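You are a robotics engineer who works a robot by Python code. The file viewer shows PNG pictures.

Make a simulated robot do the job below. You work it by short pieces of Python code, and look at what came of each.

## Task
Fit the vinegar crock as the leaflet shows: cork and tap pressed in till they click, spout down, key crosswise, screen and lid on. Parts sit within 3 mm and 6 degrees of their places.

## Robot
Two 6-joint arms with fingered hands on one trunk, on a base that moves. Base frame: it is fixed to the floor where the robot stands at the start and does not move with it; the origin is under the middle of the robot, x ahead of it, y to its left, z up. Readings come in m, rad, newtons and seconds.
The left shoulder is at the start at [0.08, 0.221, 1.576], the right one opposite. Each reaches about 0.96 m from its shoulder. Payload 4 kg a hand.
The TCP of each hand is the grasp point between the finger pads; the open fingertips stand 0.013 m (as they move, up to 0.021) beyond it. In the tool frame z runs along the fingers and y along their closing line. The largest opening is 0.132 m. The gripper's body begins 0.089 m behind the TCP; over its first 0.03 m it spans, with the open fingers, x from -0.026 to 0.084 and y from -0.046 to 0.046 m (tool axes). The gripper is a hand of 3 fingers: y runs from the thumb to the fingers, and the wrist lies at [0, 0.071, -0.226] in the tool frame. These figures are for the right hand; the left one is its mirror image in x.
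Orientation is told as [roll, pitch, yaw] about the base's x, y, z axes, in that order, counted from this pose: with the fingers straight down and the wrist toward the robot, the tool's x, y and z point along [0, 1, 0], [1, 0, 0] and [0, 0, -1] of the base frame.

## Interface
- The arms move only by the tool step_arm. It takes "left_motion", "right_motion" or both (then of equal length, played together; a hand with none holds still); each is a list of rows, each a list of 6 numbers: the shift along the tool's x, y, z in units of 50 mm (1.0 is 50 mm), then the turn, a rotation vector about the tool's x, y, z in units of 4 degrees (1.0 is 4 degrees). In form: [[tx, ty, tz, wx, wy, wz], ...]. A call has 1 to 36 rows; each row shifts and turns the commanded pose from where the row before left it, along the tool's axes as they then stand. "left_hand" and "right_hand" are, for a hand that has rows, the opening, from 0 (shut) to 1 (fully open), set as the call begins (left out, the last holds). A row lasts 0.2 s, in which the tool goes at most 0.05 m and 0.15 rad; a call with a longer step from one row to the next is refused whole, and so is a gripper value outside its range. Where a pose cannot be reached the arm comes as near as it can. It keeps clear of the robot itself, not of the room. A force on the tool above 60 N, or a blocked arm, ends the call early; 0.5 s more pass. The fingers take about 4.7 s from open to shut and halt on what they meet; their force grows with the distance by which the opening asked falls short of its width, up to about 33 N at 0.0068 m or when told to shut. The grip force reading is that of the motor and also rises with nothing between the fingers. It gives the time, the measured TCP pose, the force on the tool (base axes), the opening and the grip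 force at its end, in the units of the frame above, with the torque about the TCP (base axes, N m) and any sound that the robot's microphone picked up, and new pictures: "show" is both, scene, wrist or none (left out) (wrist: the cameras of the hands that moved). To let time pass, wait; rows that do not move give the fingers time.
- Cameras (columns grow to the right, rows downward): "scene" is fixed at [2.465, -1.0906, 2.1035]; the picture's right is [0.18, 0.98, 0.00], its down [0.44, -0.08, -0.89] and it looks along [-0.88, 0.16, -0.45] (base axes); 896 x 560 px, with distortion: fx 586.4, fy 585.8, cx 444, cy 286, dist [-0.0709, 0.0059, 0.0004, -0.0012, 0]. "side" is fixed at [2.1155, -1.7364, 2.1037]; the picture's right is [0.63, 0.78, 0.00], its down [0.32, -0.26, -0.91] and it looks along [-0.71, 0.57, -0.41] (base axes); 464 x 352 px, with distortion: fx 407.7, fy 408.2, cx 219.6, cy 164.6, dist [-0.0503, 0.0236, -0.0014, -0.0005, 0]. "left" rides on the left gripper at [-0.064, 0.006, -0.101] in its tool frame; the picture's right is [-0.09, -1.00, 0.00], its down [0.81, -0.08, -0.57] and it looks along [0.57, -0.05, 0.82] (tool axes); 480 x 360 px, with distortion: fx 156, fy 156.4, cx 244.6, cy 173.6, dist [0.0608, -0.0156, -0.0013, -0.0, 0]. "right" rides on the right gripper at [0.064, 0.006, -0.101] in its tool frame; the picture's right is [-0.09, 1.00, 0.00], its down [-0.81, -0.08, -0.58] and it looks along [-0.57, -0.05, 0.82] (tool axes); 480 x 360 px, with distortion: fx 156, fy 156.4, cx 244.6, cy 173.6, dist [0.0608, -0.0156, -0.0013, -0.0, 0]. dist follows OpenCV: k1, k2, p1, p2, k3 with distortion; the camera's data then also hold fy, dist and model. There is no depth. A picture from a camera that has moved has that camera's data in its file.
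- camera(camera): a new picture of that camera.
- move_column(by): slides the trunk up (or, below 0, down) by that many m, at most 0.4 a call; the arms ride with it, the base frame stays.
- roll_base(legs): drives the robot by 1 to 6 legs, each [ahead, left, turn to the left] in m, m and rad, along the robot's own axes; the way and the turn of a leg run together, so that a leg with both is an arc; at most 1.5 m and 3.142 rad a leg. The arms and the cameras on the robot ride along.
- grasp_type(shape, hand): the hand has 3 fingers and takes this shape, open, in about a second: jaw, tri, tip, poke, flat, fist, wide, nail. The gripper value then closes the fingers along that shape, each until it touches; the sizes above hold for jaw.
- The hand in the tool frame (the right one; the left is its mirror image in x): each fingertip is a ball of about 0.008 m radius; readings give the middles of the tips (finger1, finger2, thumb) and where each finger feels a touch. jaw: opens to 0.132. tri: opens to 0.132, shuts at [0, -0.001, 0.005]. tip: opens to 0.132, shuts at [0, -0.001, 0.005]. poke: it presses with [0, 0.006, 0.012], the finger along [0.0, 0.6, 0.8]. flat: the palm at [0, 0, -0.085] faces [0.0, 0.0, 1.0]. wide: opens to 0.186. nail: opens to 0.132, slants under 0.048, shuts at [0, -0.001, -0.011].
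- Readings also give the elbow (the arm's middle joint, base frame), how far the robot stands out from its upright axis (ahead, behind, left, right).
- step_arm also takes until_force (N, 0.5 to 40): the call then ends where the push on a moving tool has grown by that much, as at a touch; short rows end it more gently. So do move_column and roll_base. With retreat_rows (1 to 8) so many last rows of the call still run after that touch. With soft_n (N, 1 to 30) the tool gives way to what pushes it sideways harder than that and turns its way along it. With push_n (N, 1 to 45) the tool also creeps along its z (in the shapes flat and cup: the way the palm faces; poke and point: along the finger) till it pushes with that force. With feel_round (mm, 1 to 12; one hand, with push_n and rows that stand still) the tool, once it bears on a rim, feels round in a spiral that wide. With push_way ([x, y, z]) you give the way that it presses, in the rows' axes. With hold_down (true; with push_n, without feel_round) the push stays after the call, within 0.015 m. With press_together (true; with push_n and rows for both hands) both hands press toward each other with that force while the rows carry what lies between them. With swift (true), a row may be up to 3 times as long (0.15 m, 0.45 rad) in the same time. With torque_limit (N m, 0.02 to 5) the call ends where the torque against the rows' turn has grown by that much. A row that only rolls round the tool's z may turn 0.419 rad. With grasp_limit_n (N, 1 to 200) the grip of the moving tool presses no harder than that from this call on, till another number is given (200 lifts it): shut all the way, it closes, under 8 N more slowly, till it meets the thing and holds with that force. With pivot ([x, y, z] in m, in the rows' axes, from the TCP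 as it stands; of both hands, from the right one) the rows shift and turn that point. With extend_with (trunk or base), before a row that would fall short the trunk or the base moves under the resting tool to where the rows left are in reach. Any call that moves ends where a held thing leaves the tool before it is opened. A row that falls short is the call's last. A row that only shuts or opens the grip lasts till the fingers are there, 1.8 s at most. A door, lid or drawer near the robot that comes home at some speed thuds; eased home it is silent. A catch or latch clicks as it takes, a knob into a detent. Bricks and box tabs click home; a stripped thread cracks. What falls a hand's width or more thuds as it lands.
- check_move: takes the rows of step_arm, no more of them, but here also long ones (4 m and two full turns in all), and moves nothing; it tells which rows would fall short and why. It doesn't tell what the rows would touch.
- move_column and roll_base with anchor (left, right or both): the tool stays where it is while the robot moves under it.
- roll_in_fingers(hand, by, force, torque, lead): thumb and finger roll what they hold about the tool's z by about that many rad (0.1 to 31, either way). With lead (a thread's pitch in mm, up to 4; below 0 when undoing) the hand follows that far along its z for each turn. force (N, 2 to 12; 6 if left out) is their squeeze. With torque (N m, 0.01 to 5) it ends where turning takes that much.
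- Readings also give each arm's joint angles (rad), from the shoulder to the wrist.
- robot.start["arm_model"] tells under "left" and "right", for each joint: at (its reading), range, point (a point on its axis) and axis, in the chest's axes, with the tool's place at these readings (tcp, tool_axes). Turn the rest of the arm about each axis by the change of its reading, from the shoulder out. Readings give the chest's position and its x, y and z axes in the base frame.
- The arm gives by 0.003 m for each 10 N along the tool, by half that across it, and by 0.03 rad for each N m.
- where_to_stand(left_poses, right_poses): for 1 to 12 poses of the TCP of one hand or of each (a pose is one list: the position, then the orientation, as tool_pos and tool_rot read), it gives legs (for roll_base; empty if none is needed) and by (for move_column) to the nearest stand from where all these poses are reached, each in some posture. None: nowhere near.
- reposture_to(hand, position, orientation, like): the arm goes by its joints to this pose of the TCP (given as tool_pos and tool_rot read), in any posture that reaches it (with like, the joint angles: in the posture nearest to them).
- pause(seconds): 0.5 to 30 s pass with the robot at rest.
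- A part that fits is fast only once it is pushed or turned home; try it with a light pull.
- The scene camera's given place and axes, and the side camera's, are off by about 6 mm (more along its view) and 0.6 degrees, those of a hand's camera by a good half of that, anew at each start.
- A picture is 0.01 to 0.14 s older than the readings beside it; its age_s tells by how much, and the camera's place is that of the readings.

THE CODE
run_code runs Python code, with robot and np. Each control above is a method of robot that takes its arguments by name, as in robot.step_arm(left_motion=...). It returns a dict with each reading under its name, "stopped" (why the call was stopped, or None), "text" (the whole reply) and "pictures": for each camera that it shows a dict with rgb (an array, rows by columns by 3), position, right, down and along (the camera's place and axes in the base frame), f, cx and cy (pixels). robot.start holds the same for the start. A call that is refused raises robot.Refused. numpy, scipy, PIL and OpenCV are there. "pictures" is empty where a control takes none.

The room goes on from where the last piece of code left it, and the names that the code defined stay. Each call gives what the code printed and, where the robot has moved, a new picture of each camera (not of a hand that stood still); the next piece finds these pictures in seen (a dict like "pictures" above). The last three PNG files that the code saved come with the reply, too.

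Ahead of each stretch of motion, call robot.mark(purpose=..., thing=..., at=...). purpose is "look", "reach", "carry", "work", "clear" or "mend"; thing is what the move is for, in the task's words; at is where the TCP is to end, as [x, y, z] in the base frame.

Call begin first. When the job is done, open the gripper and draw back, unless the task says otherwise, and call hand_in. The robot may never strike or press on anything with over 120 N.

Request:
begin()

```text
The code runs in /workdir/runs/start0.
time_s: 0.0
left_tool_pos: [0.4423, 0.5937, 0.9851]
left_tool_rot: [-0.001, 0.002, -0.001]
left_ft_force: [0.2, -1.0, 0.2]
left_ft_torque: [0.04, 0.0, -0.02]
left_gripper_width: 0.1321
left_finger_force: 0.0
left_shape: jaw
left_fingertips: [[-0.0117, 0.0736, 0.0046], [0.0124, 0.0741, 0.0056], [-0.0004, -0.0754, 0.0038]]
left_joint angles: [0.714, 0.557, 0.0, 0.937, -0.482, -2.009, -0.805]
left_elbow: [0.256, 0.3729, 1.2774]
right_tool_pos: [0.6227, -0.279, 0.9867]
right_tool_rot: [-0.001, 0.002, -0.001]
right_ft_force: [0.4, 0.6, 0.9]
right_ft_torque: [0.01, -0.01, -0.02]
right_gripper_width: 0.132
right_finger_force: 0.0
right_shape: jaw
right_fingertips: [[0.012, 0.0744, 0.0048], [-0.0119, 0.0734, 0.0049], [0.0, -0.0748, 0.0035]]
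right_joint angles: [0.096, 0.768, 0.0, 0.562, -0.068, -2.023, -0.105]
right_elbow: [0.3653, -0.2491, 1.3332]
trunk travel left (down, up): [-0.828, 0.012]
robot x, y, heading: [0.0034, 0.0011, -0.0]
stands out: [0.75, 0.29, 0.65, 0.321]
chest position: [0.004, 0.0011, 1.5757]
chest axes: [[1.0, 0.0, -0.0032], [0.0, 1.0, -0.0008], [0.0032, 0.0008, 1.0]]
at 0 s; pictures: scene, right, left, side
```

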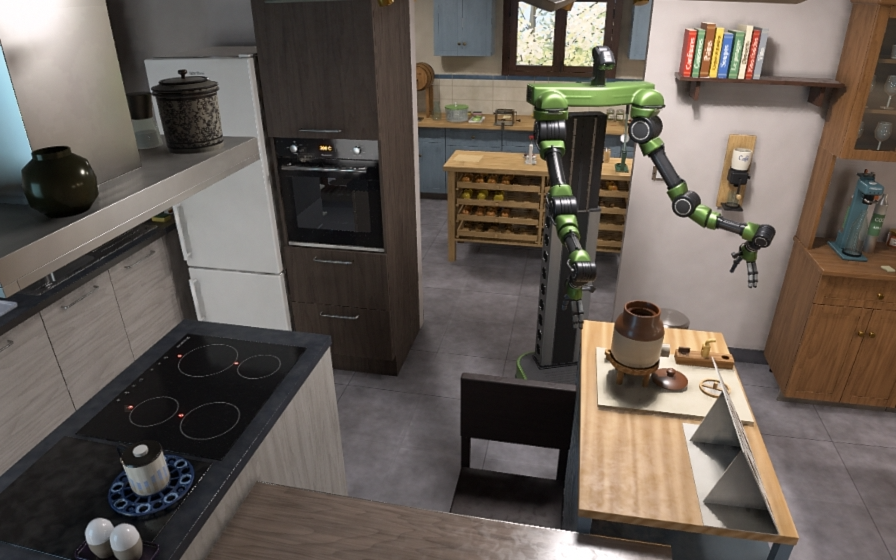

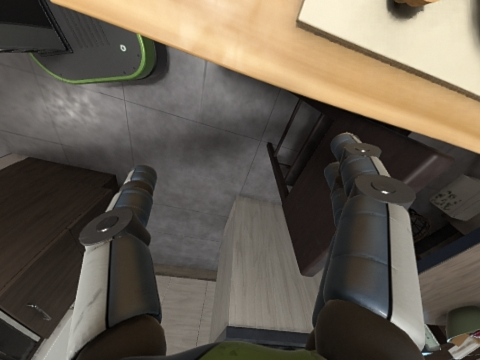

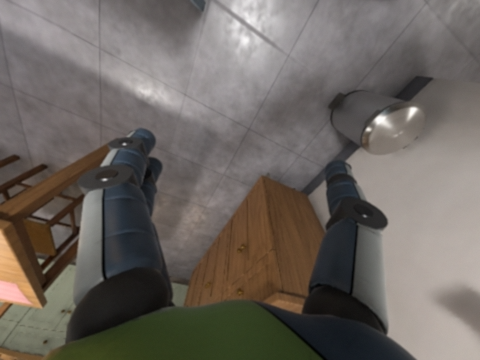

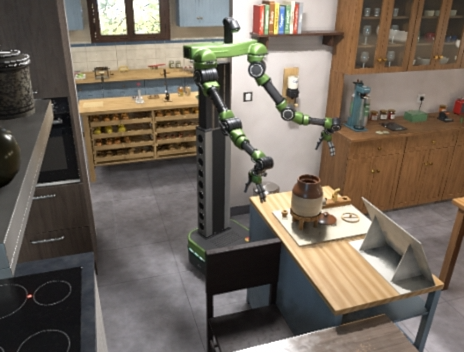

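```python
import cv2, json
from PIL import Image
print(robot.start.keys())
print(robot.start['arm_model'])
P=robot.start['pictures']
for k in P: print(k,{a:b for a,b in P[k].items() if a!='rgb'})
def crop(rgb,box,s,name):
    im=Image.fromarray(np.asarray(rgb).astype('uint8')).crop(box)
    im=im.resize((int(im.width*s),int(im.height*s)),Image.BICUBIC); im.save(name)
crop(P['scene']['rgb'],(580,285,780,435),6,'a.png')
crop(P['side']['rgb'],(250,160,450,310),6,'b.png')
```

```text
dict_keys(['stopped', 'text', 'time_s', 'left_tool_pos', 'left_tool_rot', 'left_ft_force', 'left_ft_torque', 'left_gripper_width', 'left_finger_force', 'left_shape', 'left_fingertips', 'left_joint angles', 'left_elbow', 'right_tool_pos', 'right_tool_rot', 'right_ft_force', 'right_ft_torque', 'right_gripper_width', 'right_finger_force', 'right_shape', 'right_fingertips', 'right_joint angles', 'right_elbow', 'trunk travel left (down, up)', 'robot x, y, heading', 'stands out', 'chest position', 'chest axes', 'pictures', 'arm_model'])
{'left': {'at': [0.71384, 0.55624, 0.0, 0.93724, -0.48189, -2.00852, -0.80477], 'range': [[-1.8675, 1.8675], [-1.15192, 2.16421], [0.0, 0.0], [0.03491, 2.56563], [-2.86234, 2.86234], [-2.00713, 2.00713], [-3.00197, 3.00197]], 'point': [[0.0746, 0.2194, 0.1042], [0.075, 0.2195, 0.0006], [0.1202, 0.2585, -0.0948], [0.2499, 0.3705, -0.2972], [0.3303, 0.44, -0.3431], [0.5057, 0.5919, -0.3604], [0.461, 0.5919, -0.4143]], 'axis': [[-0.0032, -0.0008, 1.0], [0.6547, -0.7559, 0.0015], [0.0, 0.0, 0.0], [0.6547, -0.7559, 0.0015], [-0.7539, -0.6528, 0.0742], [0.5546, -0.6929, -0.4608], [0.6387, -0.0006, 0.7695]], 'slides': [False, False, False, False, False, False, False], 'tcp': [0.4362, 0.5921, -0.5864], 'tool_axes': [[-0.0001, 1.0, 0.0009], [1.0, 0.0001, 0.0054], [0.0054, 0.0009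, -1.0]]}, 'right': {'at': [0.09617, 0.76812, 0.0, 0.56147, -0.06842, -2.02266, -0.10385], 'range': [[-1.8675, 1.8675], [-1.15192, 2.16421], [0.0, 0.0], [0.03491, 2.56563], [-2.86234, 2.86234], [-2.00713, 2.00713], [-3.00197, 3.00197]], 'point': [[0.0746, -0.2222, 0.1038], [0.075, -0.2221, 0.0002], [0.153, -0.2296, -0.0805], [0.3622, -0.2496, -0.2422], [0.4592, -0.2589, -0.3049], [0.6842, -0.2805, -0.3598], [0.6394, -0.2805, -0.4136]], 'axis': [[0.0032, 0.0008, -1.0], [-0.096, -0.9954, -0.0011], [0.0, 0.0, 0.0], [-0.096, -0.9954, -0.0011], [0.9673, -0.0931, -0.2359], [-0.0797, -0.9947, 0.0653], [-0.6389, 0.0007, -0.7693]], 'slides': [False, False, False, False, False, False, False], 'tcp': [0.6146, -0.2803, -0.5858], 'tool_axes': [[0.0, 1.0, 0.0009], [1.0, 0.0, 0.0051], [0.0051, 0.0009, -1.0]]}}
scene {'position': array([ 2.465 , -1.0906,  2.1035]), 'right': array([0.1753, 0.9845, 0.    ]), 'down': array([ 0.4428, -0.0789, -0.8931]), 'along': array([-0.8793,  0.1566, -0.4498]), 'f': 586.4, 'cx': 444.0, 'cy': 286.0, 'fy': 585.8, 'dist': array([-0.0709,  0.0059,  0.0004, -0.0012,  0.    ]), 'model': 'radial', 'age_s': 0.054}
right {'position': array([ 0.6274, -0.2142,  1.0871]), 'right': array([ 9.956e-01, -9.350e-02, -8.000e-04]), 'down': array([-0.076 , -0.8138,  0.5762]), 'along': array([-0.0546, -0.5736, -0.8174]), 'f': 156.0, 'cx': 244.6, 'cy': 173.6, 'fy': 156.4, 'dist': array([ 0.0608, -0.0156, -0.0013, -0.    ,  0.    ]), 'model': 'radial', 'age_s': 0.041}
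left {'position': array([0.448 , 0.5283, 1.0875]), 'right': array([-9.957e-01, -9.290e-02,  5.000e-04]), 'down': array([-0.0757,  0.8149,  0.5745]), 'along': array([-0.0538,  0.5721, -0.8185]), 'f': 156.0, 'cx': 244.6, 'cy': 173.6, 'fy': 156.4, 'dist': array([ 0.0608, -0.0156, -0.0013, -0.    ,  0.    ]), 'model': 'radial', 'age_s': 0.034}
side {'position': array([ 2.1155, -1.7364,  2.1037]), 'right': array([0.6282, 0.7781, 0.    ]), 'down': array([ 0.3191, -0.2576, -0.912 ]), 'along': array([-0.7096,  0.5729, -0.4101]), 'f': 407.7, 'cx': 219.6, 'cy': 164.6, 'fy': 408.2, 'dist': array([-0.0503,  0.0236, -0.0014, -0.0005,  0.    ]), 'model': 'radial', 'age_s': 0.118}
at 0 s; pictures: a.png, b.png
```

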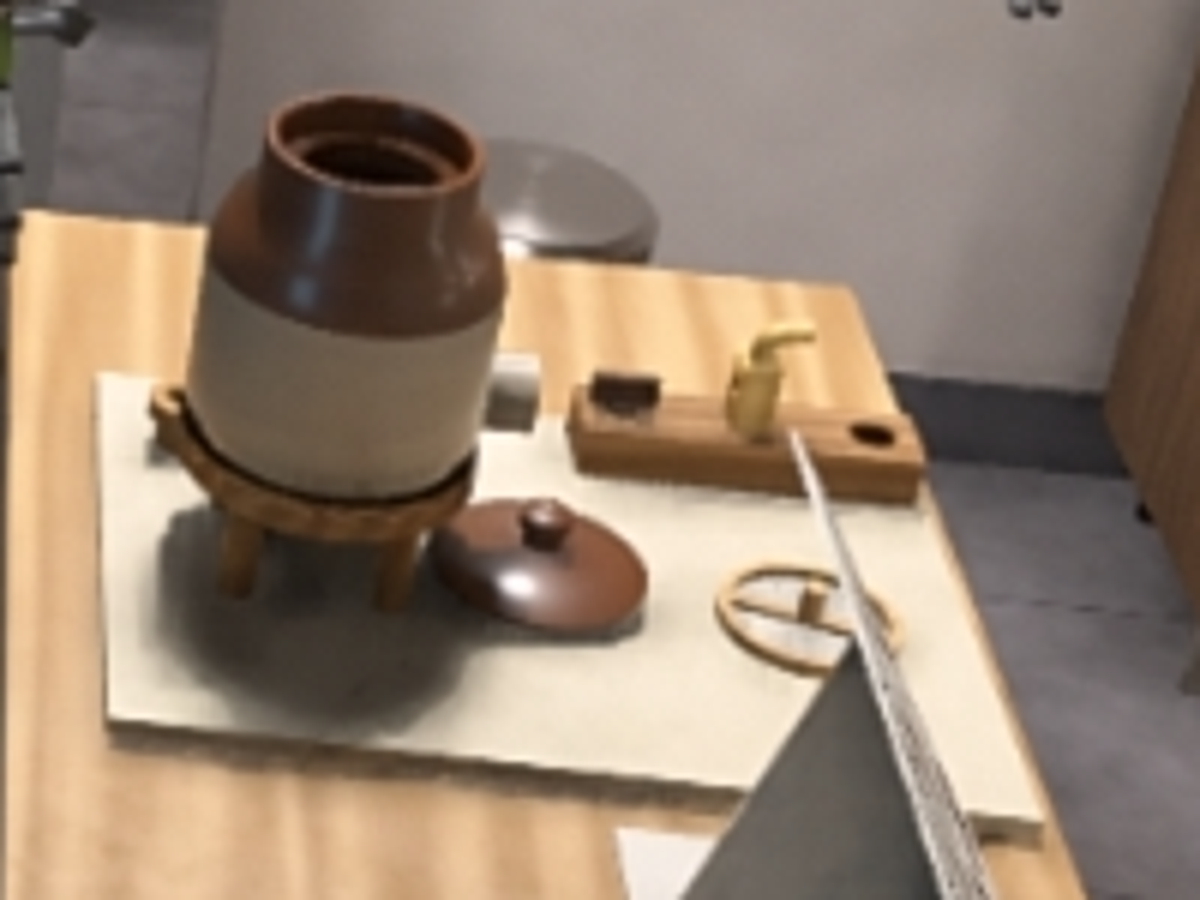

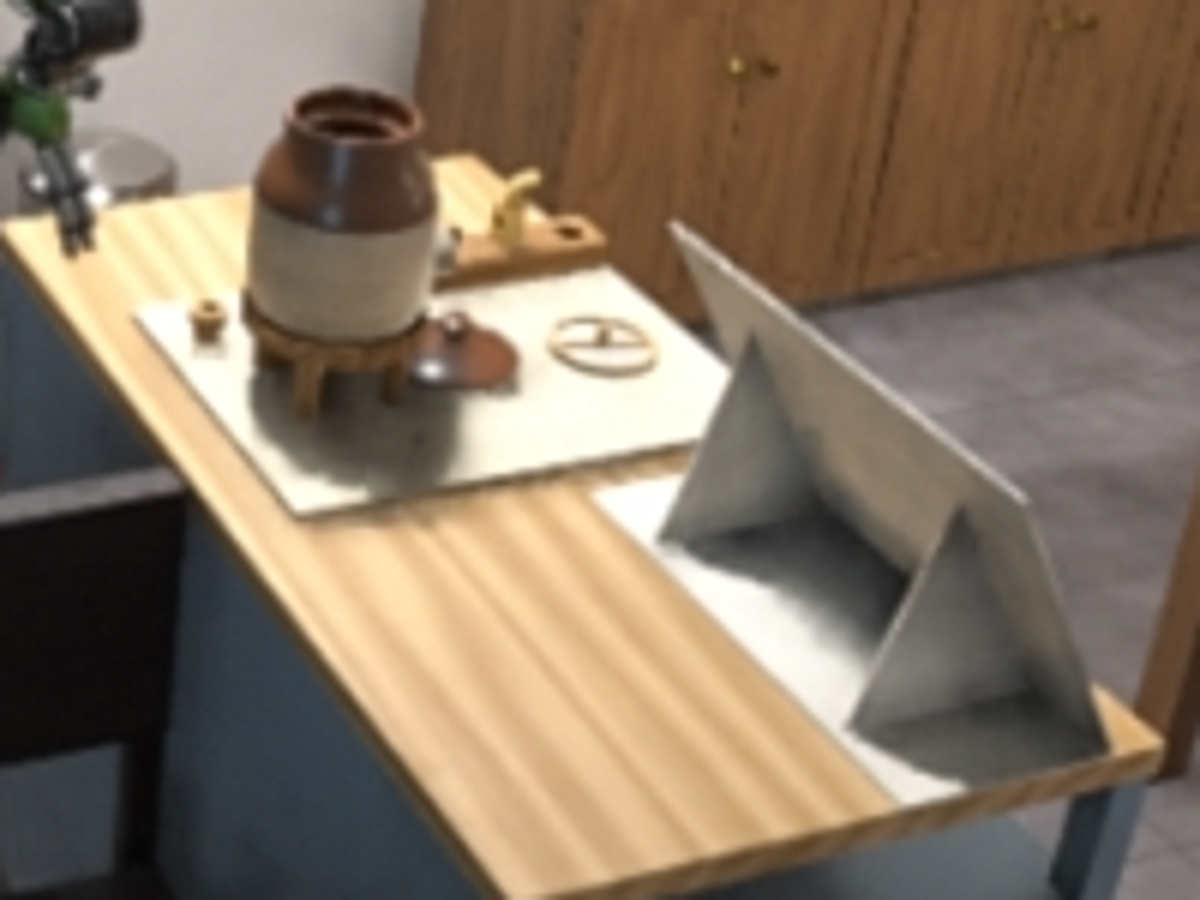

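```python
from scipy.spatial.transform import Rotation as Rot
np.set_printoptions(precision=4,suppress=True)
def Kof(c): return np.array([[c['f'],0,c['cx']],[0,c.get('fy',c['f']),c['cy']],[0,0,1.]])
def Rof(c): return np.array([c['right'],c['down'],c['along']]).T
def ray(c,uv):
    p=cv2.undistortPointsIter(np.array([[uv]],float),Kof(c),np.array(c['dist'],float),None,None,(cv2.TERM_CRITERIA_COUNT|cv2.TERM_CRITERIA_EPS,100,1e-9))[0,0]
    d=Rof(c)@np.array([p[0],p[1],1.]); return np.array(c['position']),d/np.linalg.norm(d)
def proj(c,X):
    X=np.atleast_2d(np.array(X,float)); Y=(X-np.array(c['position']))@Rof(c)
    p,_=cv2.projectPoints(Y,np.zeros(3),np.zeros(3),Kof(c),np.array(c['dist'],float)); return p[:,0,:]
def tri(*obs):
    A=np.zeros((3,3));b=np.zeros(3);rs=[]
    for c,uv in obs:
        o,d=ray(c,uv);M=np.eye(3)-np.outer(d,d);A+=M;b+=M@o;rs.append((o,M))
    X=np.linalg.solve(A,b); return X,[round(float(np.linalg.norm(M@(X-o))),4) for o,M in rs]
def onz(c,uv,z):
    o,d=ray(c,uv); return o+d*(z-o[2])/d[2]
def avgcam(name,n=8):
    ims=[]
    for i in range(n):
        r=robot.camera(camera=name); c=r['pictures'][name]; ims.append(np.asarray(c['rgb'],float))
    c=dict(c); c['rgb']=np.mean(ims,0); return c
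S=avgcam('scene');D=avgcam('side')
sa=lambda x,y:(580+(x+.5)/6-.5,285+(y+.5)/6-.5)
sb=lambda x,y:(250+(x+.5)/6-.5,160+(y+.5)/6-.5)
for n,a,b in [('crock top',(375,142),(355,113)),('lid knob',(545,513),(455,320)),('screen knob',(813,590),(604,331)),('cork',(168,400),(208,308)),('mat c1',(98,373),(133,310)),('mat c2',(108,720),(297,513)),('hole',(872,433),(568,232)),('spout tip',(815,333),(540,177)),('leaf top1',(793,430),(673,222)),('table c',(22,211),(0,224)),('table c2',(850,287),(470,152))]:
    print(n,*tri((S,sa(*a)),(D,sb(*b))))
crop(S['rgb'],(580,285,780,435),6,'a.png')
crop(D['rgb'],(270,165,380,250),11,'b.png')
crop(S['rgb'],(560,285,860,560),4,'c.png')
print(robot.camera(camera='scene')['text'])
```

```text
crock top [ 0.8861 -0.1279  1.1444] [0.0062, 0.0062]
lid knob [0.9291 0.0015 0.9018] [0.0074, 0.0074]
screen knob [1.0065 0.137  0.8778] [0.0109, 0.0109]
cork [ 0.7648 -0.1659  0.8995] [0.005, 0.005]
mat c1 [ 0.667  -0.1659  0.8551] [0.0074, 0.0074]
mat c2 [ 0.9992 -0.2999  0.85  ] [0.0048, 0.0048]
hole [0.8754 0.2605 0.8876] [0.0105, 0.0105]
spout tip [0.8688 0.2061 0.9653] [0.0088, 0.0088]
leaf top1 [ 1.1502 -0.0213  1.1085] [0.0063, 0.0063]
table c [ 0.4176 -0.115   0.8296] [0.0081, 0.0081]
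table c2 [0.6435 0.4082 0.8404] [0.0098, 0.0098]
taken
at 0 s; pictures: a.png, b.png, c.png
```

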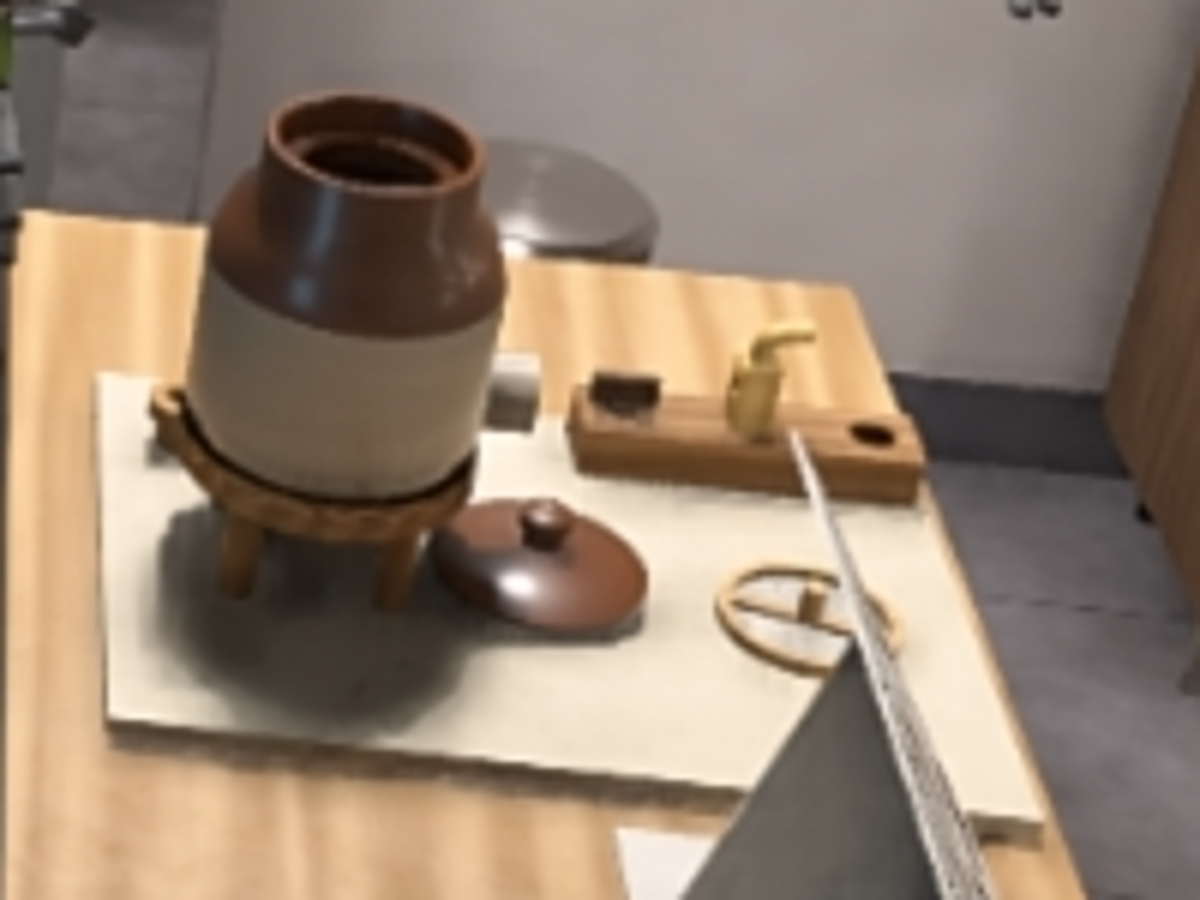

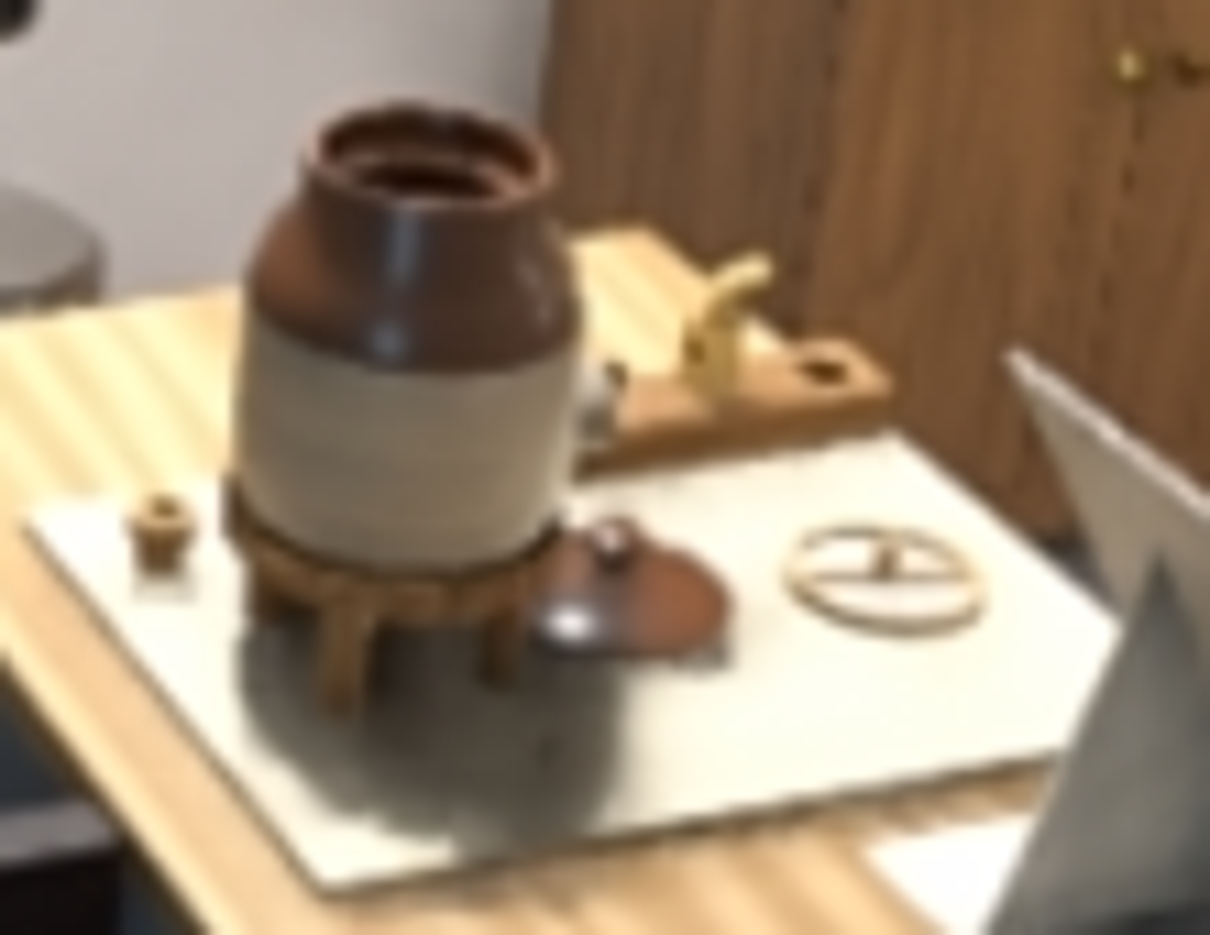

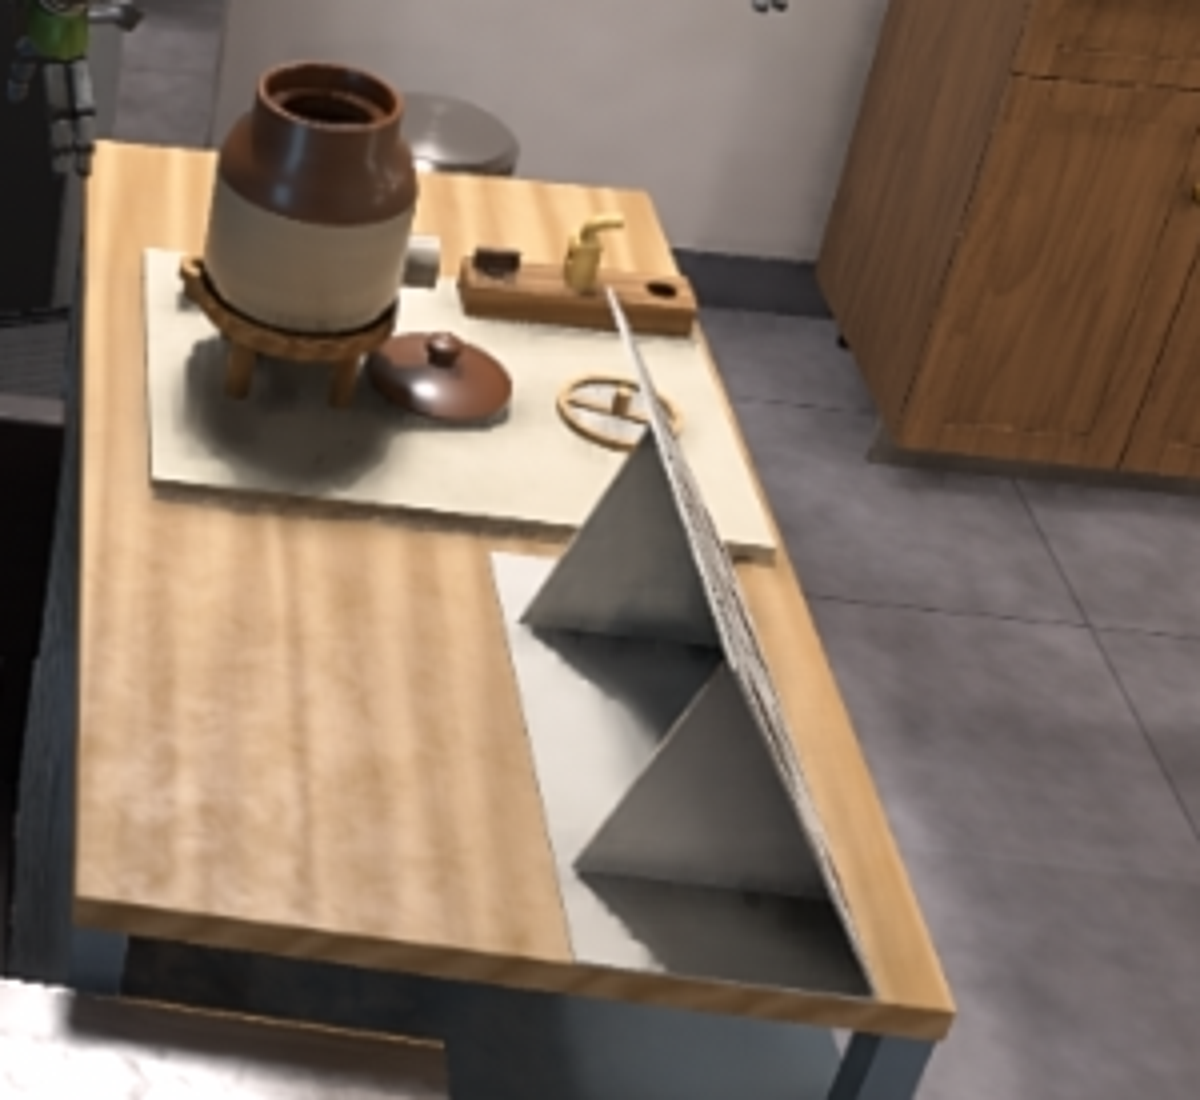

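```python
sc=lambda x,y:(560+(x+.5)/4-.5,285+(y+.5)/4-.5)
for n,a,b in [('leaf top2',sc(730,665),sb(1025,498)),('leaf bot2',sc(875,995),sb(1108,750)),('table c3',sc(955,1012),sb(1163,742)),('table c4',sc(76,900),(335.5,311)),('base back1',sc(492,553),sb(592,490))]:
    print(n,*tri((S,a),(D,b)))
for n,uv in [('hutch corner',(786,398)),('hutch back',(765,357)),('hutch r',(895,408)),('wall',(730,359))]:
    print(n,onz(S,uv,0))
L=P['left']
for n,uv,z in [('hutch c',(264,177),0),('hutch b',(306,195),0),('hutch far',(190,272),0),('bin',(340,110),0),('dtable leg',(112,145),0),('dtable c',(3,215),0.76),('dtable c2',(42,305),0.76),('tbl leg',(202,8),0)]:
    print(n,onz(L,uv,z))
print('dtable',onz(D,(455,275),0),onz(D,(453,200),0.76))
print('base',[onz(D,uv,0.1) for uv in [(190,250),(205,268),(250,250)]])
print('base',[onz(P['right'],uv,0.2) for uv in [(157,55),(140,78),(70,82),(33,60)]])
print('boss', onz(S,sa(538,392),0.97), onz(S,sa(538,392),0.99),tri((S,sa(538,392)),(D,sb(450,252))))
crop(D['rgb'],(0,0,464,352),2.5,'b.png')
crop(S['rgb'],(480,0,896,420),2.5,'a.png')
crop(avgcam('left')['rgb'],(0,0,480,360),2.5,'c.png')
```

```text
leaf top2 [ 1.5458 -0.187   1.1109] [0.0051, 0.0051]
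leaf bot2 [ 1.5933 -0.0288  0.8311] [0.0061, 0.0061]
table c3 [1.6155 0.0184 0.8277] [0.0061, 0.0061]
table c4 [ 1.4012 -0.5234  0.8291] [0.0037, 0.0037]
base back1 [ 1.1337 -0.0547  0.8396] [0.006, 0.006]
hutch corner [0.1549 1.3736 0.    ]
hutch back [-0.2591  1.5338  0.    ]
hutch r [0.376  1.9622 0.    ]
wall [-0.2833  1.2869  0.    ]
hutch c [0.2063 1.3086 0.    ]
hutch b [-0.2164  1.478   0.    ]
hutch far [1.0081 3.1088 0.    ]
bin [-0.1932  0.7312  0.    ]
dtable leg [1.3664 1.1255 0.    ]
dtable c [1.1212 0.9727 0.76  ]
dtable c2 [1.4554 1.7415 0.76  ]
tbl leg [0.667  0.3537 0.    ]
dtable [1.3151 1.3134 0.    ] [1.2506 1.0082 0.76  ]
base [array([-0.1774, -0.1968,  0.1   ]), array([ 0.0841, -0.2404,  0.1   ]), array([0.1316, 0.1856, 0.1   ])]
base [array([ 0.2425, -0.1649,  0.2   ]), array([ 0.1263, -0.2412,  0.2   ]), array([-0.2069, -0.2336,  0.2   ]), array([-0.3085, -0.14  ,  0.2   ])]
boss [0.8896 0.0069 0.97  ] [ 0.9174 -0.0125  0.99  ] (array([ 0.9282, -0.0197,  0.9862]), [0.0099, 0.0099])
at 0 s; pictures: b.png, a.png, c.png
```

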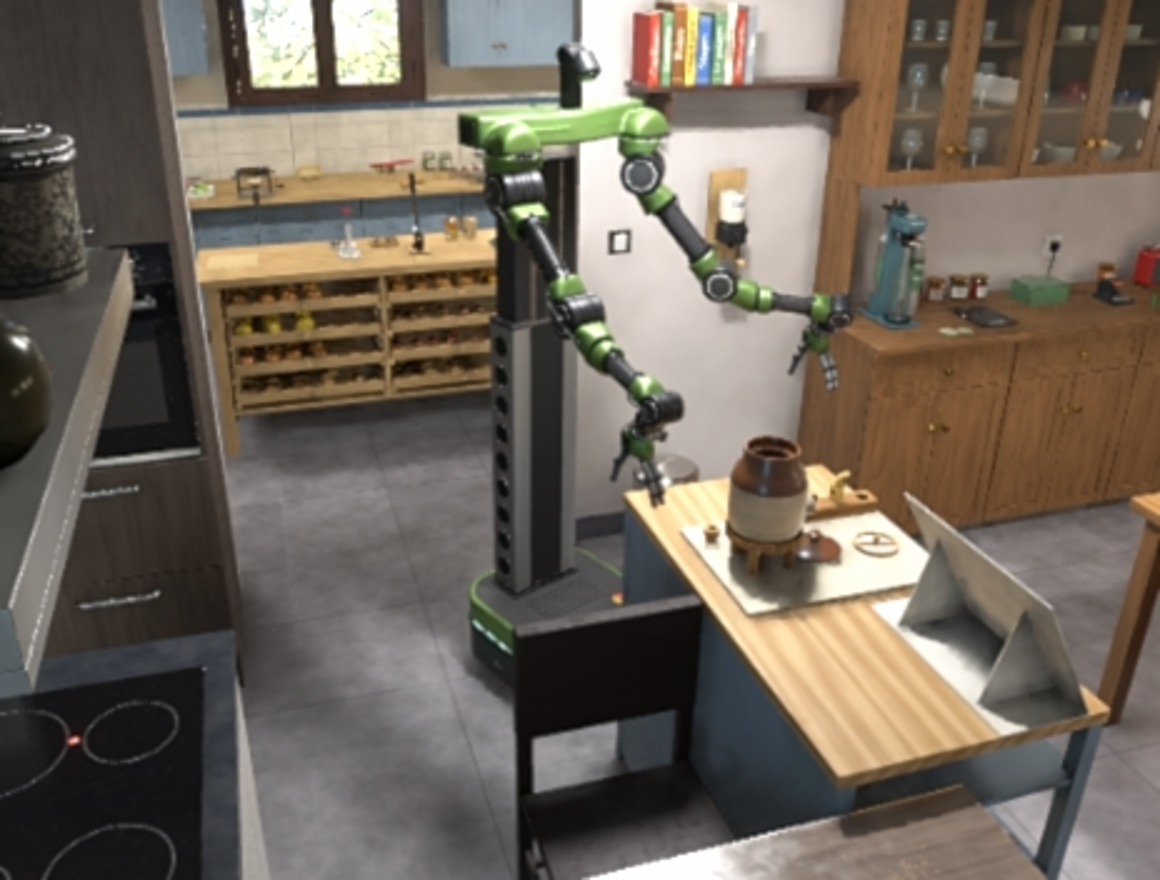

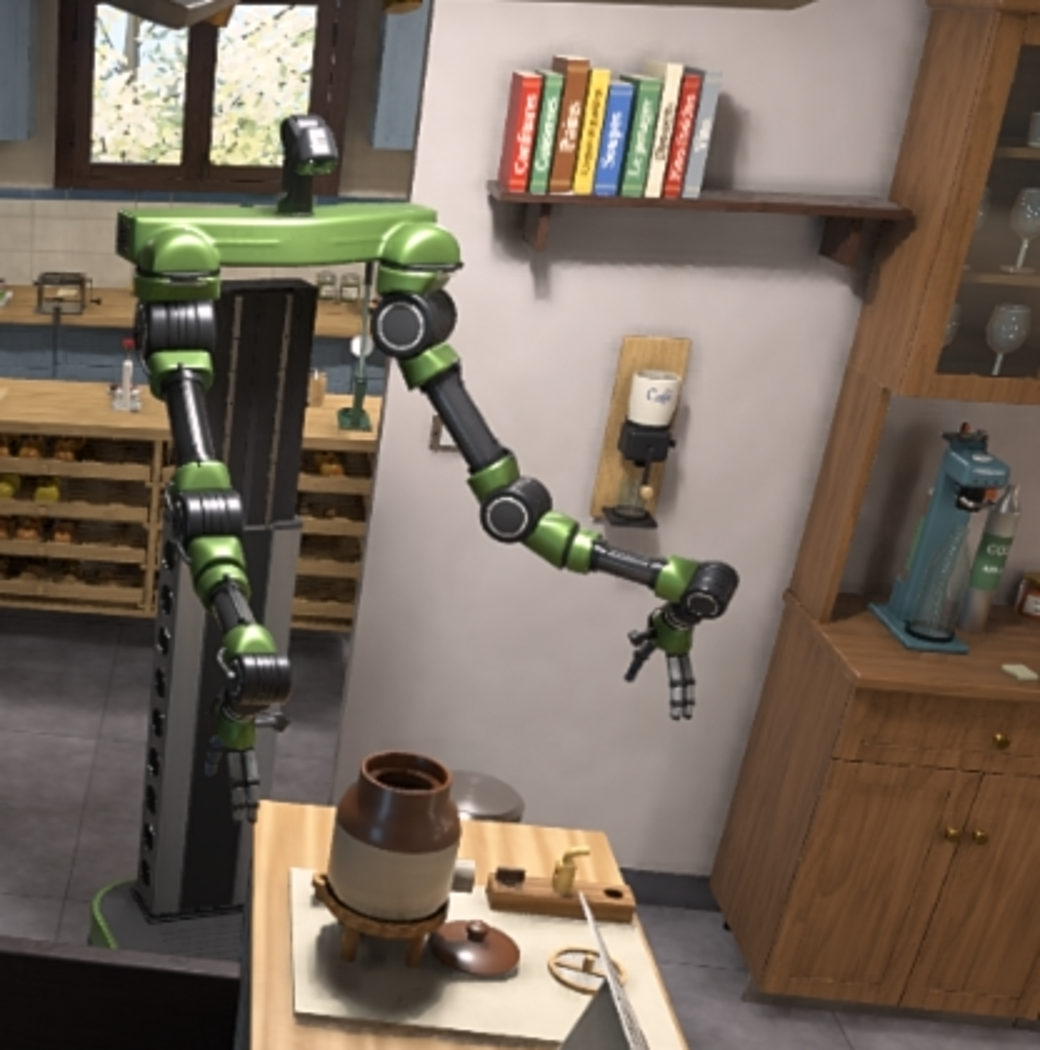

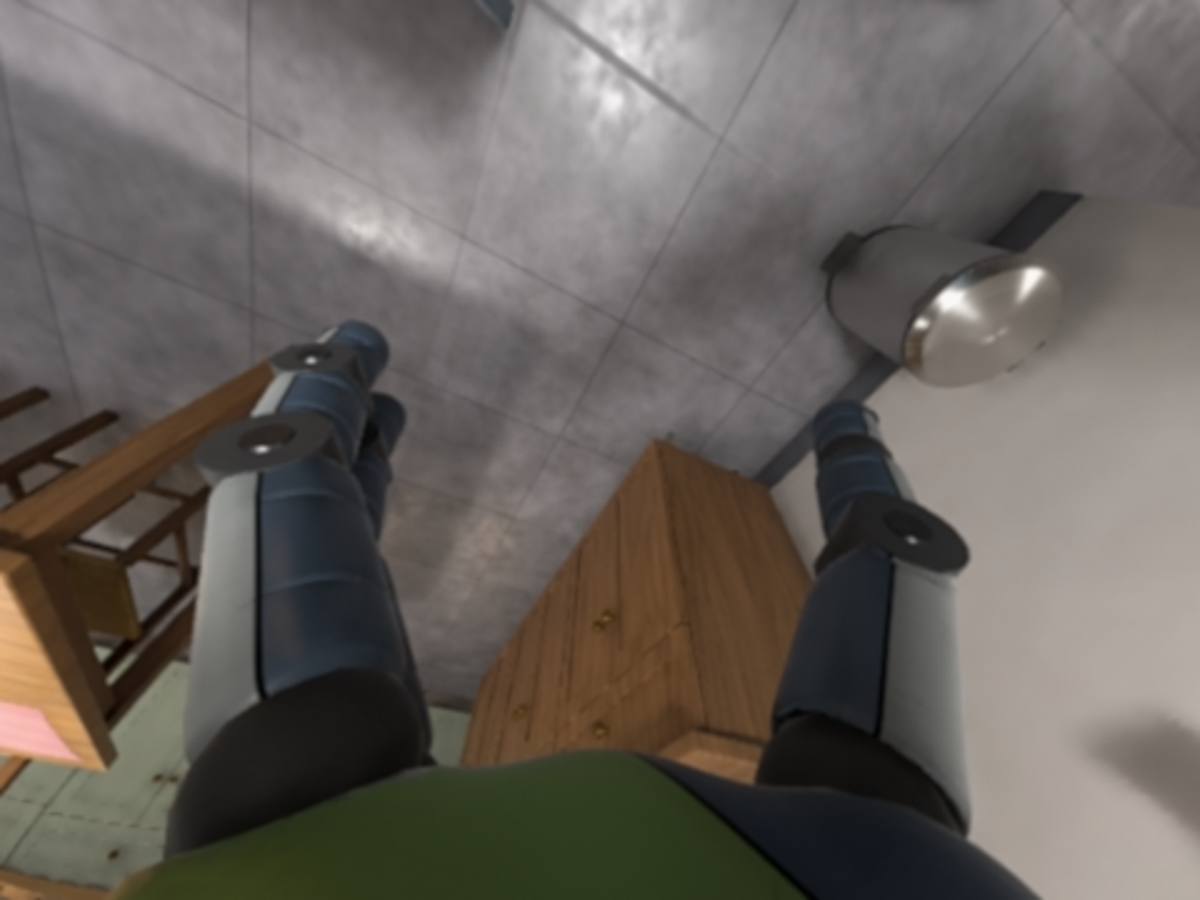

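```python
from scipy.optimize import least_squares
AM=robot.start['arm_model']
R0=np.array([[0,1,0],[1,0,0],[0,0,-1.]]).T
def rpy2R(r): return Rot.from_euler('xyz',r).as_matrix()@R0
def R2rpy(R): return Rot.from_matrix(R@R0.T).as_euler('xyz')
def rv(v): return Rot.from_rotvec(v).as_matrix()
def unit(v): v=np.array(v,float); return v/np.linalg.norm(v)
def rod(a,t):
    K=np.array([[0,-a[2],a[1]],[a[2],0,-a[0]],[-a[1],a[0],0]]); return np.eye(3)+np.sin(t)*K+(1-np.cos(t))*K@K
for h in AM:
    AM[h]['ax']=[unit(a) if np.linalg.norm(a)>0 else None for a in AM[h]['axis']]; AM[h]['pt']=np.array(AM[h]['point'])
def fkc(h,q):
    m=AM[h];R=np.eye(3);t=np.zeros(3);pts=[];axs=[]
    for i in range(7):
        p=m['pt'][i]; pts.append(R@p+t)
        if m['ax'][i] is None: axs.append(np.zeros(3)); continue
        axs.append(R@m['ax'][i])
        Ri=rod(m['ax'][i],q[i]-m['at'][i]); t=R@(p-Ri@p)+t; R=R@Ri
    return R@np.array(m['tcp'])+t,R@np.array(m['tool_axes']).T,np.array(pts),np.array(axs)
def ikc(h,p,R,q0,it=60,clip=True):
    q=np.array(q0,float);rg=np.array(AM[h]['range'])
    for k in range(it):
        pp,RR,pts,axs=fkc(h,q); e=np.r_[p-pp,0.3*Rot.from_matrix(R@RR.T).as_rotvec()]
        if np.linalg.norm(e)<2e-4: break
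        J=np.vstack([np.cross(axs,pp-pts).T,0.3*axs.T])
        dq=J.T@np.linalg.solve(J@J.T+2e-4*np.eye(6),e); dq*=min(1,0.4/ (np.abs(dq).max()+1e-9))
        q=q+dq
        if clip: q=np.clip(q,rg[:,0],rg[:,1])
    return q,np.linalg.norm(e)
def margin(h,q):
    rg=np.array(AM[h]['range']);m=np.minimum(q-rg[:,0],rg[:,1]-q);m[2]=9;return m
TH=np.arctan2(-0.5234+0.115+0.0184-0.4082,1.4012-0.4176+1.6155-0.6435);print(np.degrees(TH))
RT=rod(np.array([0,0,1.]),TH);U,N,Z=RT.T
def W(u,n,z): return RT@np.array([u,n,z])
def T(p): return RT.T@np.array(p)
def frame(z,y):
    z=unit(z);y=np.array(y,float);y=unit(y-z*(y@z));return np.array([np.cross(y,z),y,z]).T
def chest(st): # u,n,heading(deg, table),z
    return W(st[0],st[1],st[3]),rod(Z,TH+np.radians(st[2]))
def ik_all(h,p,R,st):
    c,Rc=chest(st);pc=Rc.T@(p-c);Rr=Rc.T@R;out=[]
    w=pc+Rr@np.array([0,0.071,-0.226])-AM[h]['pt'][1]
    a=np.arctan2(w[1],w[0])*(1 if h=='left' else -1)
    for q5 in (-1.5,0,1.5):
      for q6 in (-1.2,1.2):
        for q7 in (-1.5,1.5):
            q,e=ikc(h,pc,Rr,[a,0.7,0,1.0,q5,q6,q7],40)
            if e<1e-3 and not any(np.abs(q-o).max()<0.05 for o in out): out.append(q)
    return out
hd=lambda d:W(np.cos(np.radians(d)),np.sin(np.radians(d)),0)
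for n,p in dict(crock=[0.8861,-0.1279,1.1444],boss=[0.9282,-0.0197,0.9862],cork=[0.7648,-0.1659,0.8995],lid=[0.9291,0.0015,0.9018],screen=[1.0065,0.137,0.8778],hole=[0.8754,0.2605,0.8876],spout=[0.8688,0.2061,0.9653],A=[0.4176,-0.115,0.83],B=[0.6435,0.4082,0.84],leg=[0.667,0.3537,0],dt=[1.3664,1.1255,0],key=onz(S,sa(627,375),0.915)).items(): print(n,T(p))
def show(h,name,p,R,st):
    s=ik_all(h,p,R,st); print(h,name,st,[(np.round(q,2).tolist(),round(margin(h,q).min(),2)) for q in s])
for zc in (1.25,1.35):
  for st in [(0.19,0.66,-17,zc),(0.3,0.85,-45,zc),(0.55,0.9,-75,zc)]:
    show('left','tap ins',W(0.865,0.39,0.986),frame(-N,U),st)
    show('left','tap pre',W(0.865,0.45,0.986),frame(-N,U),st)
    show('left','tap pick',W(0.71,0.48,0.92),frame(-Z,U),st)
    show('right','tap ins',W(0.865,0.39,0.986),frame(-N,-U),st)
    show('right','tap pick',W(0.71,0.48,0.92),frame(-Z,-U),st)
```

```text
-22.20337602449934
crock [0.8687 0.2164 1.1444]
boss [0.8668 0.3325 0.9862]
cork [0.7708 0.1354 0.8995]
lid [0.8596 0.3525 0.9018]
screen [0.8801 0.5072 0.8778]
hole [0.712  0.572  0.8876]
spout [0.7265 0.5191 0.9653]
A [0.4301 0.0513 0.83  ]
B [0.4415 0.6211 0.84  ]
leg [0.4839 0.5795 0.    ]
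dt [0.8398 1.5584 0.    ]
key [0.6982 0.4214 0.915 ]
left tap ins (0.19, 0.66, -17, 1.25) [([-0.07, 0.87, 0.0, 0.65, 1.56, -1.9, -0.05], np.float64(0.1))]
left tap pre (0.19, 0.66, -17, 1.25) [([0.02, 0.78, 0.0, 0.83, 1.59, -1.99, 0.04], np.float64(0.01))]
left tap pick (0.19, 0.66, -17, 1.25) []
right tap ins (0.19, 0.66, -17, 1.25) [([-0.61, 0.75, 0.0, 0.89, 1.6, 1.18, -0.07], np.float64(0.83))]
right tap pick (0.19, 0.66, -17, 1.25) []
left tap ins (0.3, 0.85, -45, 1.25) [([0.12, 0.47, 0.0, 1.36, 1.58, -1.6, 0.26], np.float64(0.41)), ([0.12, 0.47, 0.0, 1.36, -1.56, 1.6, -2.88], np.float64(0.12))]
left tap pre (0.3, 0.85, -45, 1.25) [([0.21, 0.37, 0.0, 1.51, 1.61, -1.69, 0.32], np.float64(0.32)), ([0.21, 0.37, 0.0, 1.51, -1.53, 1.69, -2.82], np.float64(0.18))]
left tap pick (0.3, 0.85, -45, 1.25) []
right tap ins (0.3, 0.85, -45, 1.25) [([-0.75, 0.64, 0.0, 1.08, -1.44, -0.84, 2.94], np.float64(0.06)), ([-0.75, 0.64, 0.0, 1.08, 1.71, 0.84, -0.2], np.float64(1.04))]
right tap pick (0.3, 0.85, -45, 1.25) [([-0.44, 0.46, 0.0, 1.89, 0.22, -1.68, 2.9], np.float64(0.1))]
left tap ins (0.55, 0.9, -75, 1.25) [([0.26, -0.15, 0.0, 2.15, 1.42, -1.25, 0.47], np.float64(0.41)), ([0.26, -0.15, 0.0, 2.15, -1.73, 1.25, -2.67], np.float64(0.33))]
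left tap pre (0.55, 0.9, -75, 1.25) [([0.38, -0.28, 0.0, 2.28, 1.47, -1.36, 0.43], np.float64(0.29)), ([0.37, -0.28, 0.0, 2.28, -1.67, 1.36, -2.71], np.float64(0.29))]
left tap pick (0.55, 0.9, -75, 1.25) []
right tap ins (0.55, 0.9, -75, 1.25) [([-0.97, 0.26, 0.0, 1.68, -1.02, -0.64, 2.49], np.float64(0.51)), ([-0.97, 0.26, 0.0, 1.68, 2.12, 0.64, -0.65], np.float64(0.74))]
right tap pick (0.55, 0.9, -75, 1.25) [([-0.51, 0.33, 0.0, 2.11, 0.5, -1.87, 2.64], np.float64(0.13)), ([-0.51, 0.33, 0.0, 2.11, -2.64, 1.87, -0.5], np.float64(0.13))]
left tap ins (0.19, 0.66, -17, 1.35) []
left tap pre (0.19, 0.66, -17, 1.35) []
left tap pick (0.19, 0.66, -17, 1.35) []
right tap ins (0.19, 0.66, -17, 1.35) []
right tap pick (0.19, 0.66, -17, 1.35) []
left tap ins (0.3, 0.85, -45, 1.35) [([0.12, 0.47, 0.0, 1.07, 1.57, -1.6, -0.03], np.float64(0.41))]
left tap pre (0.3, 0.85, -45, 1.35) [([0.21, 0.35, 0.0, 1.25, 1.58, -1.69, 0.03], np.float64(0.31))]
left tap pick (0.3, 0.85, -45, 1.35) []
right tap ins (0.3, 0.85, -45, 1.35) [([-0.75, 0.7, 0.0, 0.68, -1.74, -0.85, -2.89], np.float64(0.11)), ([-0.75, 0.69, 0.0, 0.69, 1.4, 0.85, 0.25], np.float64(0.65))]
right tap pick (0.3, 0.85, -45, 1.35) [([-0.44, 0.32, 0.0, 1.77, 0.22, -1.43, 2.84], np.float64(0.16))]
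left tap ins (0.55, 0.9, -75, 1.35) [([0.26, -0.19, 0.0, 1.9, 1.52, -1.22, 0.15], np.float64(0.66)), ([0.26, -0.19, 0.0, 1.9, -1.62, 1.22, -2.99], np.float64(0.01))]
left tap pre (0.55, 0.9, -75, 1.35) [([0.38, -0.33, 0.0, 2.02, 1.54, -1.34, 0.12], np.float64(0.55))]
left tap pick (0.55, 0.9, -75, 1.35) [([-0.26, 0.16, 0.0, 2.0, 0.79, -2.01, 1.98], np.float64(0.0)), ([-0.26, 0.16, 0.0, 2.0, -2.35, 2.01, -1.16], np.float64(0.0))]
right tap ins (0.55, 0.9, -75, 1.35) [([-0.97, 0.23, 0.0, 1.43, -1.42, -0.54, 2.97], np.float64(0.03)), ([-0.97, 0.23, 0.0, 1.43, 1.72, 0.54, -0.17], np.float64(0.89))]
right tap pick (0.55, 0.9, -75, 1.35) [([-0.51, 0.17, 0.0, 1.99, 0.48, -1.62, 2.51], np.float64(0.38)), ([-0.51, 0.17, 0.0, 1.99, -2.66, 1.62, -0.64], np.float64(0.2))]
at 0 s; pictures: none, as the robot has not moved
```

```python
last=robot.start
def stand(r=None):
    r=r or last; x,y,a=r['robot x, y, heading']; t=T([x,y,0]); return (t[0],t[1],np.degrees(a-TH),r['chest position'][2])
def leg(a,b):
    th=np.radians(b[2]-a[2]);h=np.radians(a[2]);d=np.array([b[0]-a[0],b[1]-a[1]])
    d=np.array([[np.cos(h),np.sin(h)],[-np.sin(h),np.cos(h)]])@d
    if abs(th)>1e-6:
        V=np.array([[np.sin(th),-(1-np.cos(th))],[1-np.cos(th),np.sin(th)]])/th; d=np.linalg.solve(V,d)
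    return [float(d[0]),float(d[1]),float(th)]
way=[stand()[:3],(0.06,0.6,-12),(0.44,0.98,-70)]
legs=[leg(a,b) for a,b in zip(way,way[1:])];print(legs)
p=np.array(way[0][:2]);h=np.radians(way[0][2])
def dbox(q): 
    d=np.maximum(np.abs(q-[-0.015,0])-[0.275,0.25],0); return np.linalg.norm(d)
edge=[np.array([0.43,n]) for n in np.linspace(0.05,0.62,20)]+[np.array([u,0.625]) for u in np.linspace(0.43,1.4,20)]
for l in legs:
    for i in range(100):
        M=np.array([[np.cos(h),-np.sin(h)],[np.sin(h),np.cos(h)]]);p=p+M@np.array(l[:2])/100;h+=l[2]/100
        if i%20==19: print(p,round(np.degrees(h)),'table',round(min(dbox(M.T@(e-p)) for e in edge),3),'bin',round(dbox(M.T@(T([-0.25,0.7,0])[:2]-p))-0.15,3),'L',p+M@[0.44,0.59],'R',p+M@[0.70,-0.28])
print(T(onz(L,(329,105),0.02)),T(onz(L,(362,135),0.4)),T(onz(L,(432,78),0)))
print('chair',T(tri((S,(462,375)),(D,(207,253)))[0]),T(tri((S,(575,386)),(D,(279,240)))[0]))
```

```text
[[0.11184362392367318, 0.5990925134809791, -0.5969615269252022], [0.03913697450131328, 0.5596848106407258, -1.0122909661567112]]
[-0.015   0.1228] 15 table 0.149 bin 0.15 L [0.2489 0.8099] R [0.7346 0.0427]
[-0.0183  0.2446] 9 table 0.153 bin 0.036 L [0.3255 0.8953] R [0.7165 0.0758]
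[-0.007   0.3659] 2 table 0.169 bin 0.042 L [0.4119 0.9711] R [0.7024 0.1108]
[0.0186 0.485 ] -5 table 0.138 bin 0.079 L [0.5066 1.0359] R [0.6926 0.1472]
[0.0582 0.6002] -12 table 0.099 bin 0.093 L [0.6084 1.0891] R [0.6872 0.1845]
[0.0993 0.7044] -24 table 0.075 bin 0.083 L [0.735  1.0753] R [0.6341 0.1729]
[0.1605 0.7982] -35 table 0.06 bin 0.193 L [0.8578 1.0338] R [0.5775 0.1701]
[0.2393 0.8778] -47 table 0.054 bin 0.355 L [0.9697 0.9684] R [0.5215 0.1787]
[0.3325 0.94  ] -58 table 0.059 bin 0.507 L [1.0662 0.8818] R [0.4683 0.1984]
[0.4363 0.9821] -70 table 0.072 bin 0.623 L [1.1433 0.7776] R [0.4202 0.2283]
[-0.3593  0.6138  0.02  ] [-0.3772  0.6575  0.4   ] [-0.7834  0.2488  0.    ]
chair [ 0.9717 -0.3819  0.8561] [0.9565 0.0214 0.8504]
at 0 s; pictures: none, as the robot has not moved
```

```python
def brief(r):
    global last; last=r
    print('stopped:',r['stopped'],'t',r['time_s'],'stand',np.round(stand(r),3))
    for h in ('left','right'):
        print(h,'T',T(r[h+'_tool_pos']),'F',np.round(T(r[h+'_ft_force']),1),'M',np.round(T(r[h+'_ft_torque']),2),'w',r[h+'_gripper_width'],'g',r[h+'_finger_force'],'q',r[h+'_joint angles'])
    for k in r:
        if k not in robot.start: print(k,r[k])
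def tcp_at(st,h):
    c0,R_0=chest(stand());c,Rc=chest(tuple(st[:3])+((st[3] if len(st)>3 else stand()[3]),));return (c+Rc@R_0.T@(np.array(last[h+'_tool_pos'])-c0)).tolist()
w1=(0.075,0.56,-5)
robot.mark(purpose='reach',thing='front of the table with the vinegar crock and leaflet',at=tcp_at(w1,'right'))
r=robot.roll_base(legs=[leg(stand(),w1)]);brief(r);print(r['text'])
V={}
V['r1']=avgcam('right');V['l1']=avgcam('left')
crop(V['r1']['rgb'],(240,0,480,200),5,'a.png')
```

```text
stopped: None t 3.2 stand [ 0.077  0.543 -4.84   1.574]
left T [0.5729 1.0966 0.9846] F [-0.  -0.2  0.6] M [-0.02  0.02 -0.02] w 0.1321 g 0.0 q [0.712, 0.553, 0.0, 0.944, -0.483, -2.014, -0.806]
right T [0.6722 0.2125 0.9861] F [-0.4  0.2 -0.2] M [0.01 0.   0.  ] w 0.132 g 0.1 q [0.098, 0.77, 0.0, 0.559, -0.07, -2.021, -0.106]
time_s: 3.2
left_tool_pos: [0.9448, 0.7988, 0.9846]
left_tool_rot: [-0.004, 0.003, -0.476]
left_ft_force: [-0.1, -0.2, 0.6]
left_ft_torque: [-0.01, 0.03, -0.02]
left_gripper_width: 0.1321
left_finger_force: 0.0
left_shape: jaw
left_fingertips: [[-0.0117, 0.0736, 0.0046], [0.0124, 0.0741, 0.0056], [-0.0004, -0.0754, 0.0038]]
left_joint angles: [0.712, 0.553, 0.0, 0.944, -0.483, -2.014, -0.806]
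left_elbow: [0.6736, 0.6837, 1.2756]
right_tool_pos: [0.7026, -0.0573, 0.9861]
right_tool_rot: [-0.003, 0.002, -0.476]
right_ft_force: [-0.3, 0.3, -0.2]
right_ft_torque: [0.01, 0.0, 0.0]
right_gripper_width: 0.132
right_finger_force: 0.1
right_shape: jaw
right_fingertips: [[0.012, 0.0744, 0.0048], [-0.0119, 0.0734, 0.0049], [0.0, -0.0748, 0.0035]]
right_joint angles: [0.098, 0.77, 0.0, 0.559, -0.07, -2.021, -0.106]
right_elbow: [0.4897, 0.0863, 1.3327]
trunk travel left (down, up): [-0.828, 0.012]
robot x, y, heading: [0.2761, 0.4735, -0.472]
stands out: [0.751, 0.29, 0.652, 0.32]
chest position: [0.2863, 0.4761, 1.5743]
chest axes: [[0.8884, -0.459, -0.0041], [0.459, 0.8884, -0.0035], [0.0053, 0.0012, 1.0]]
at 3 s; pictures: scene, right, left, side, a.png
```

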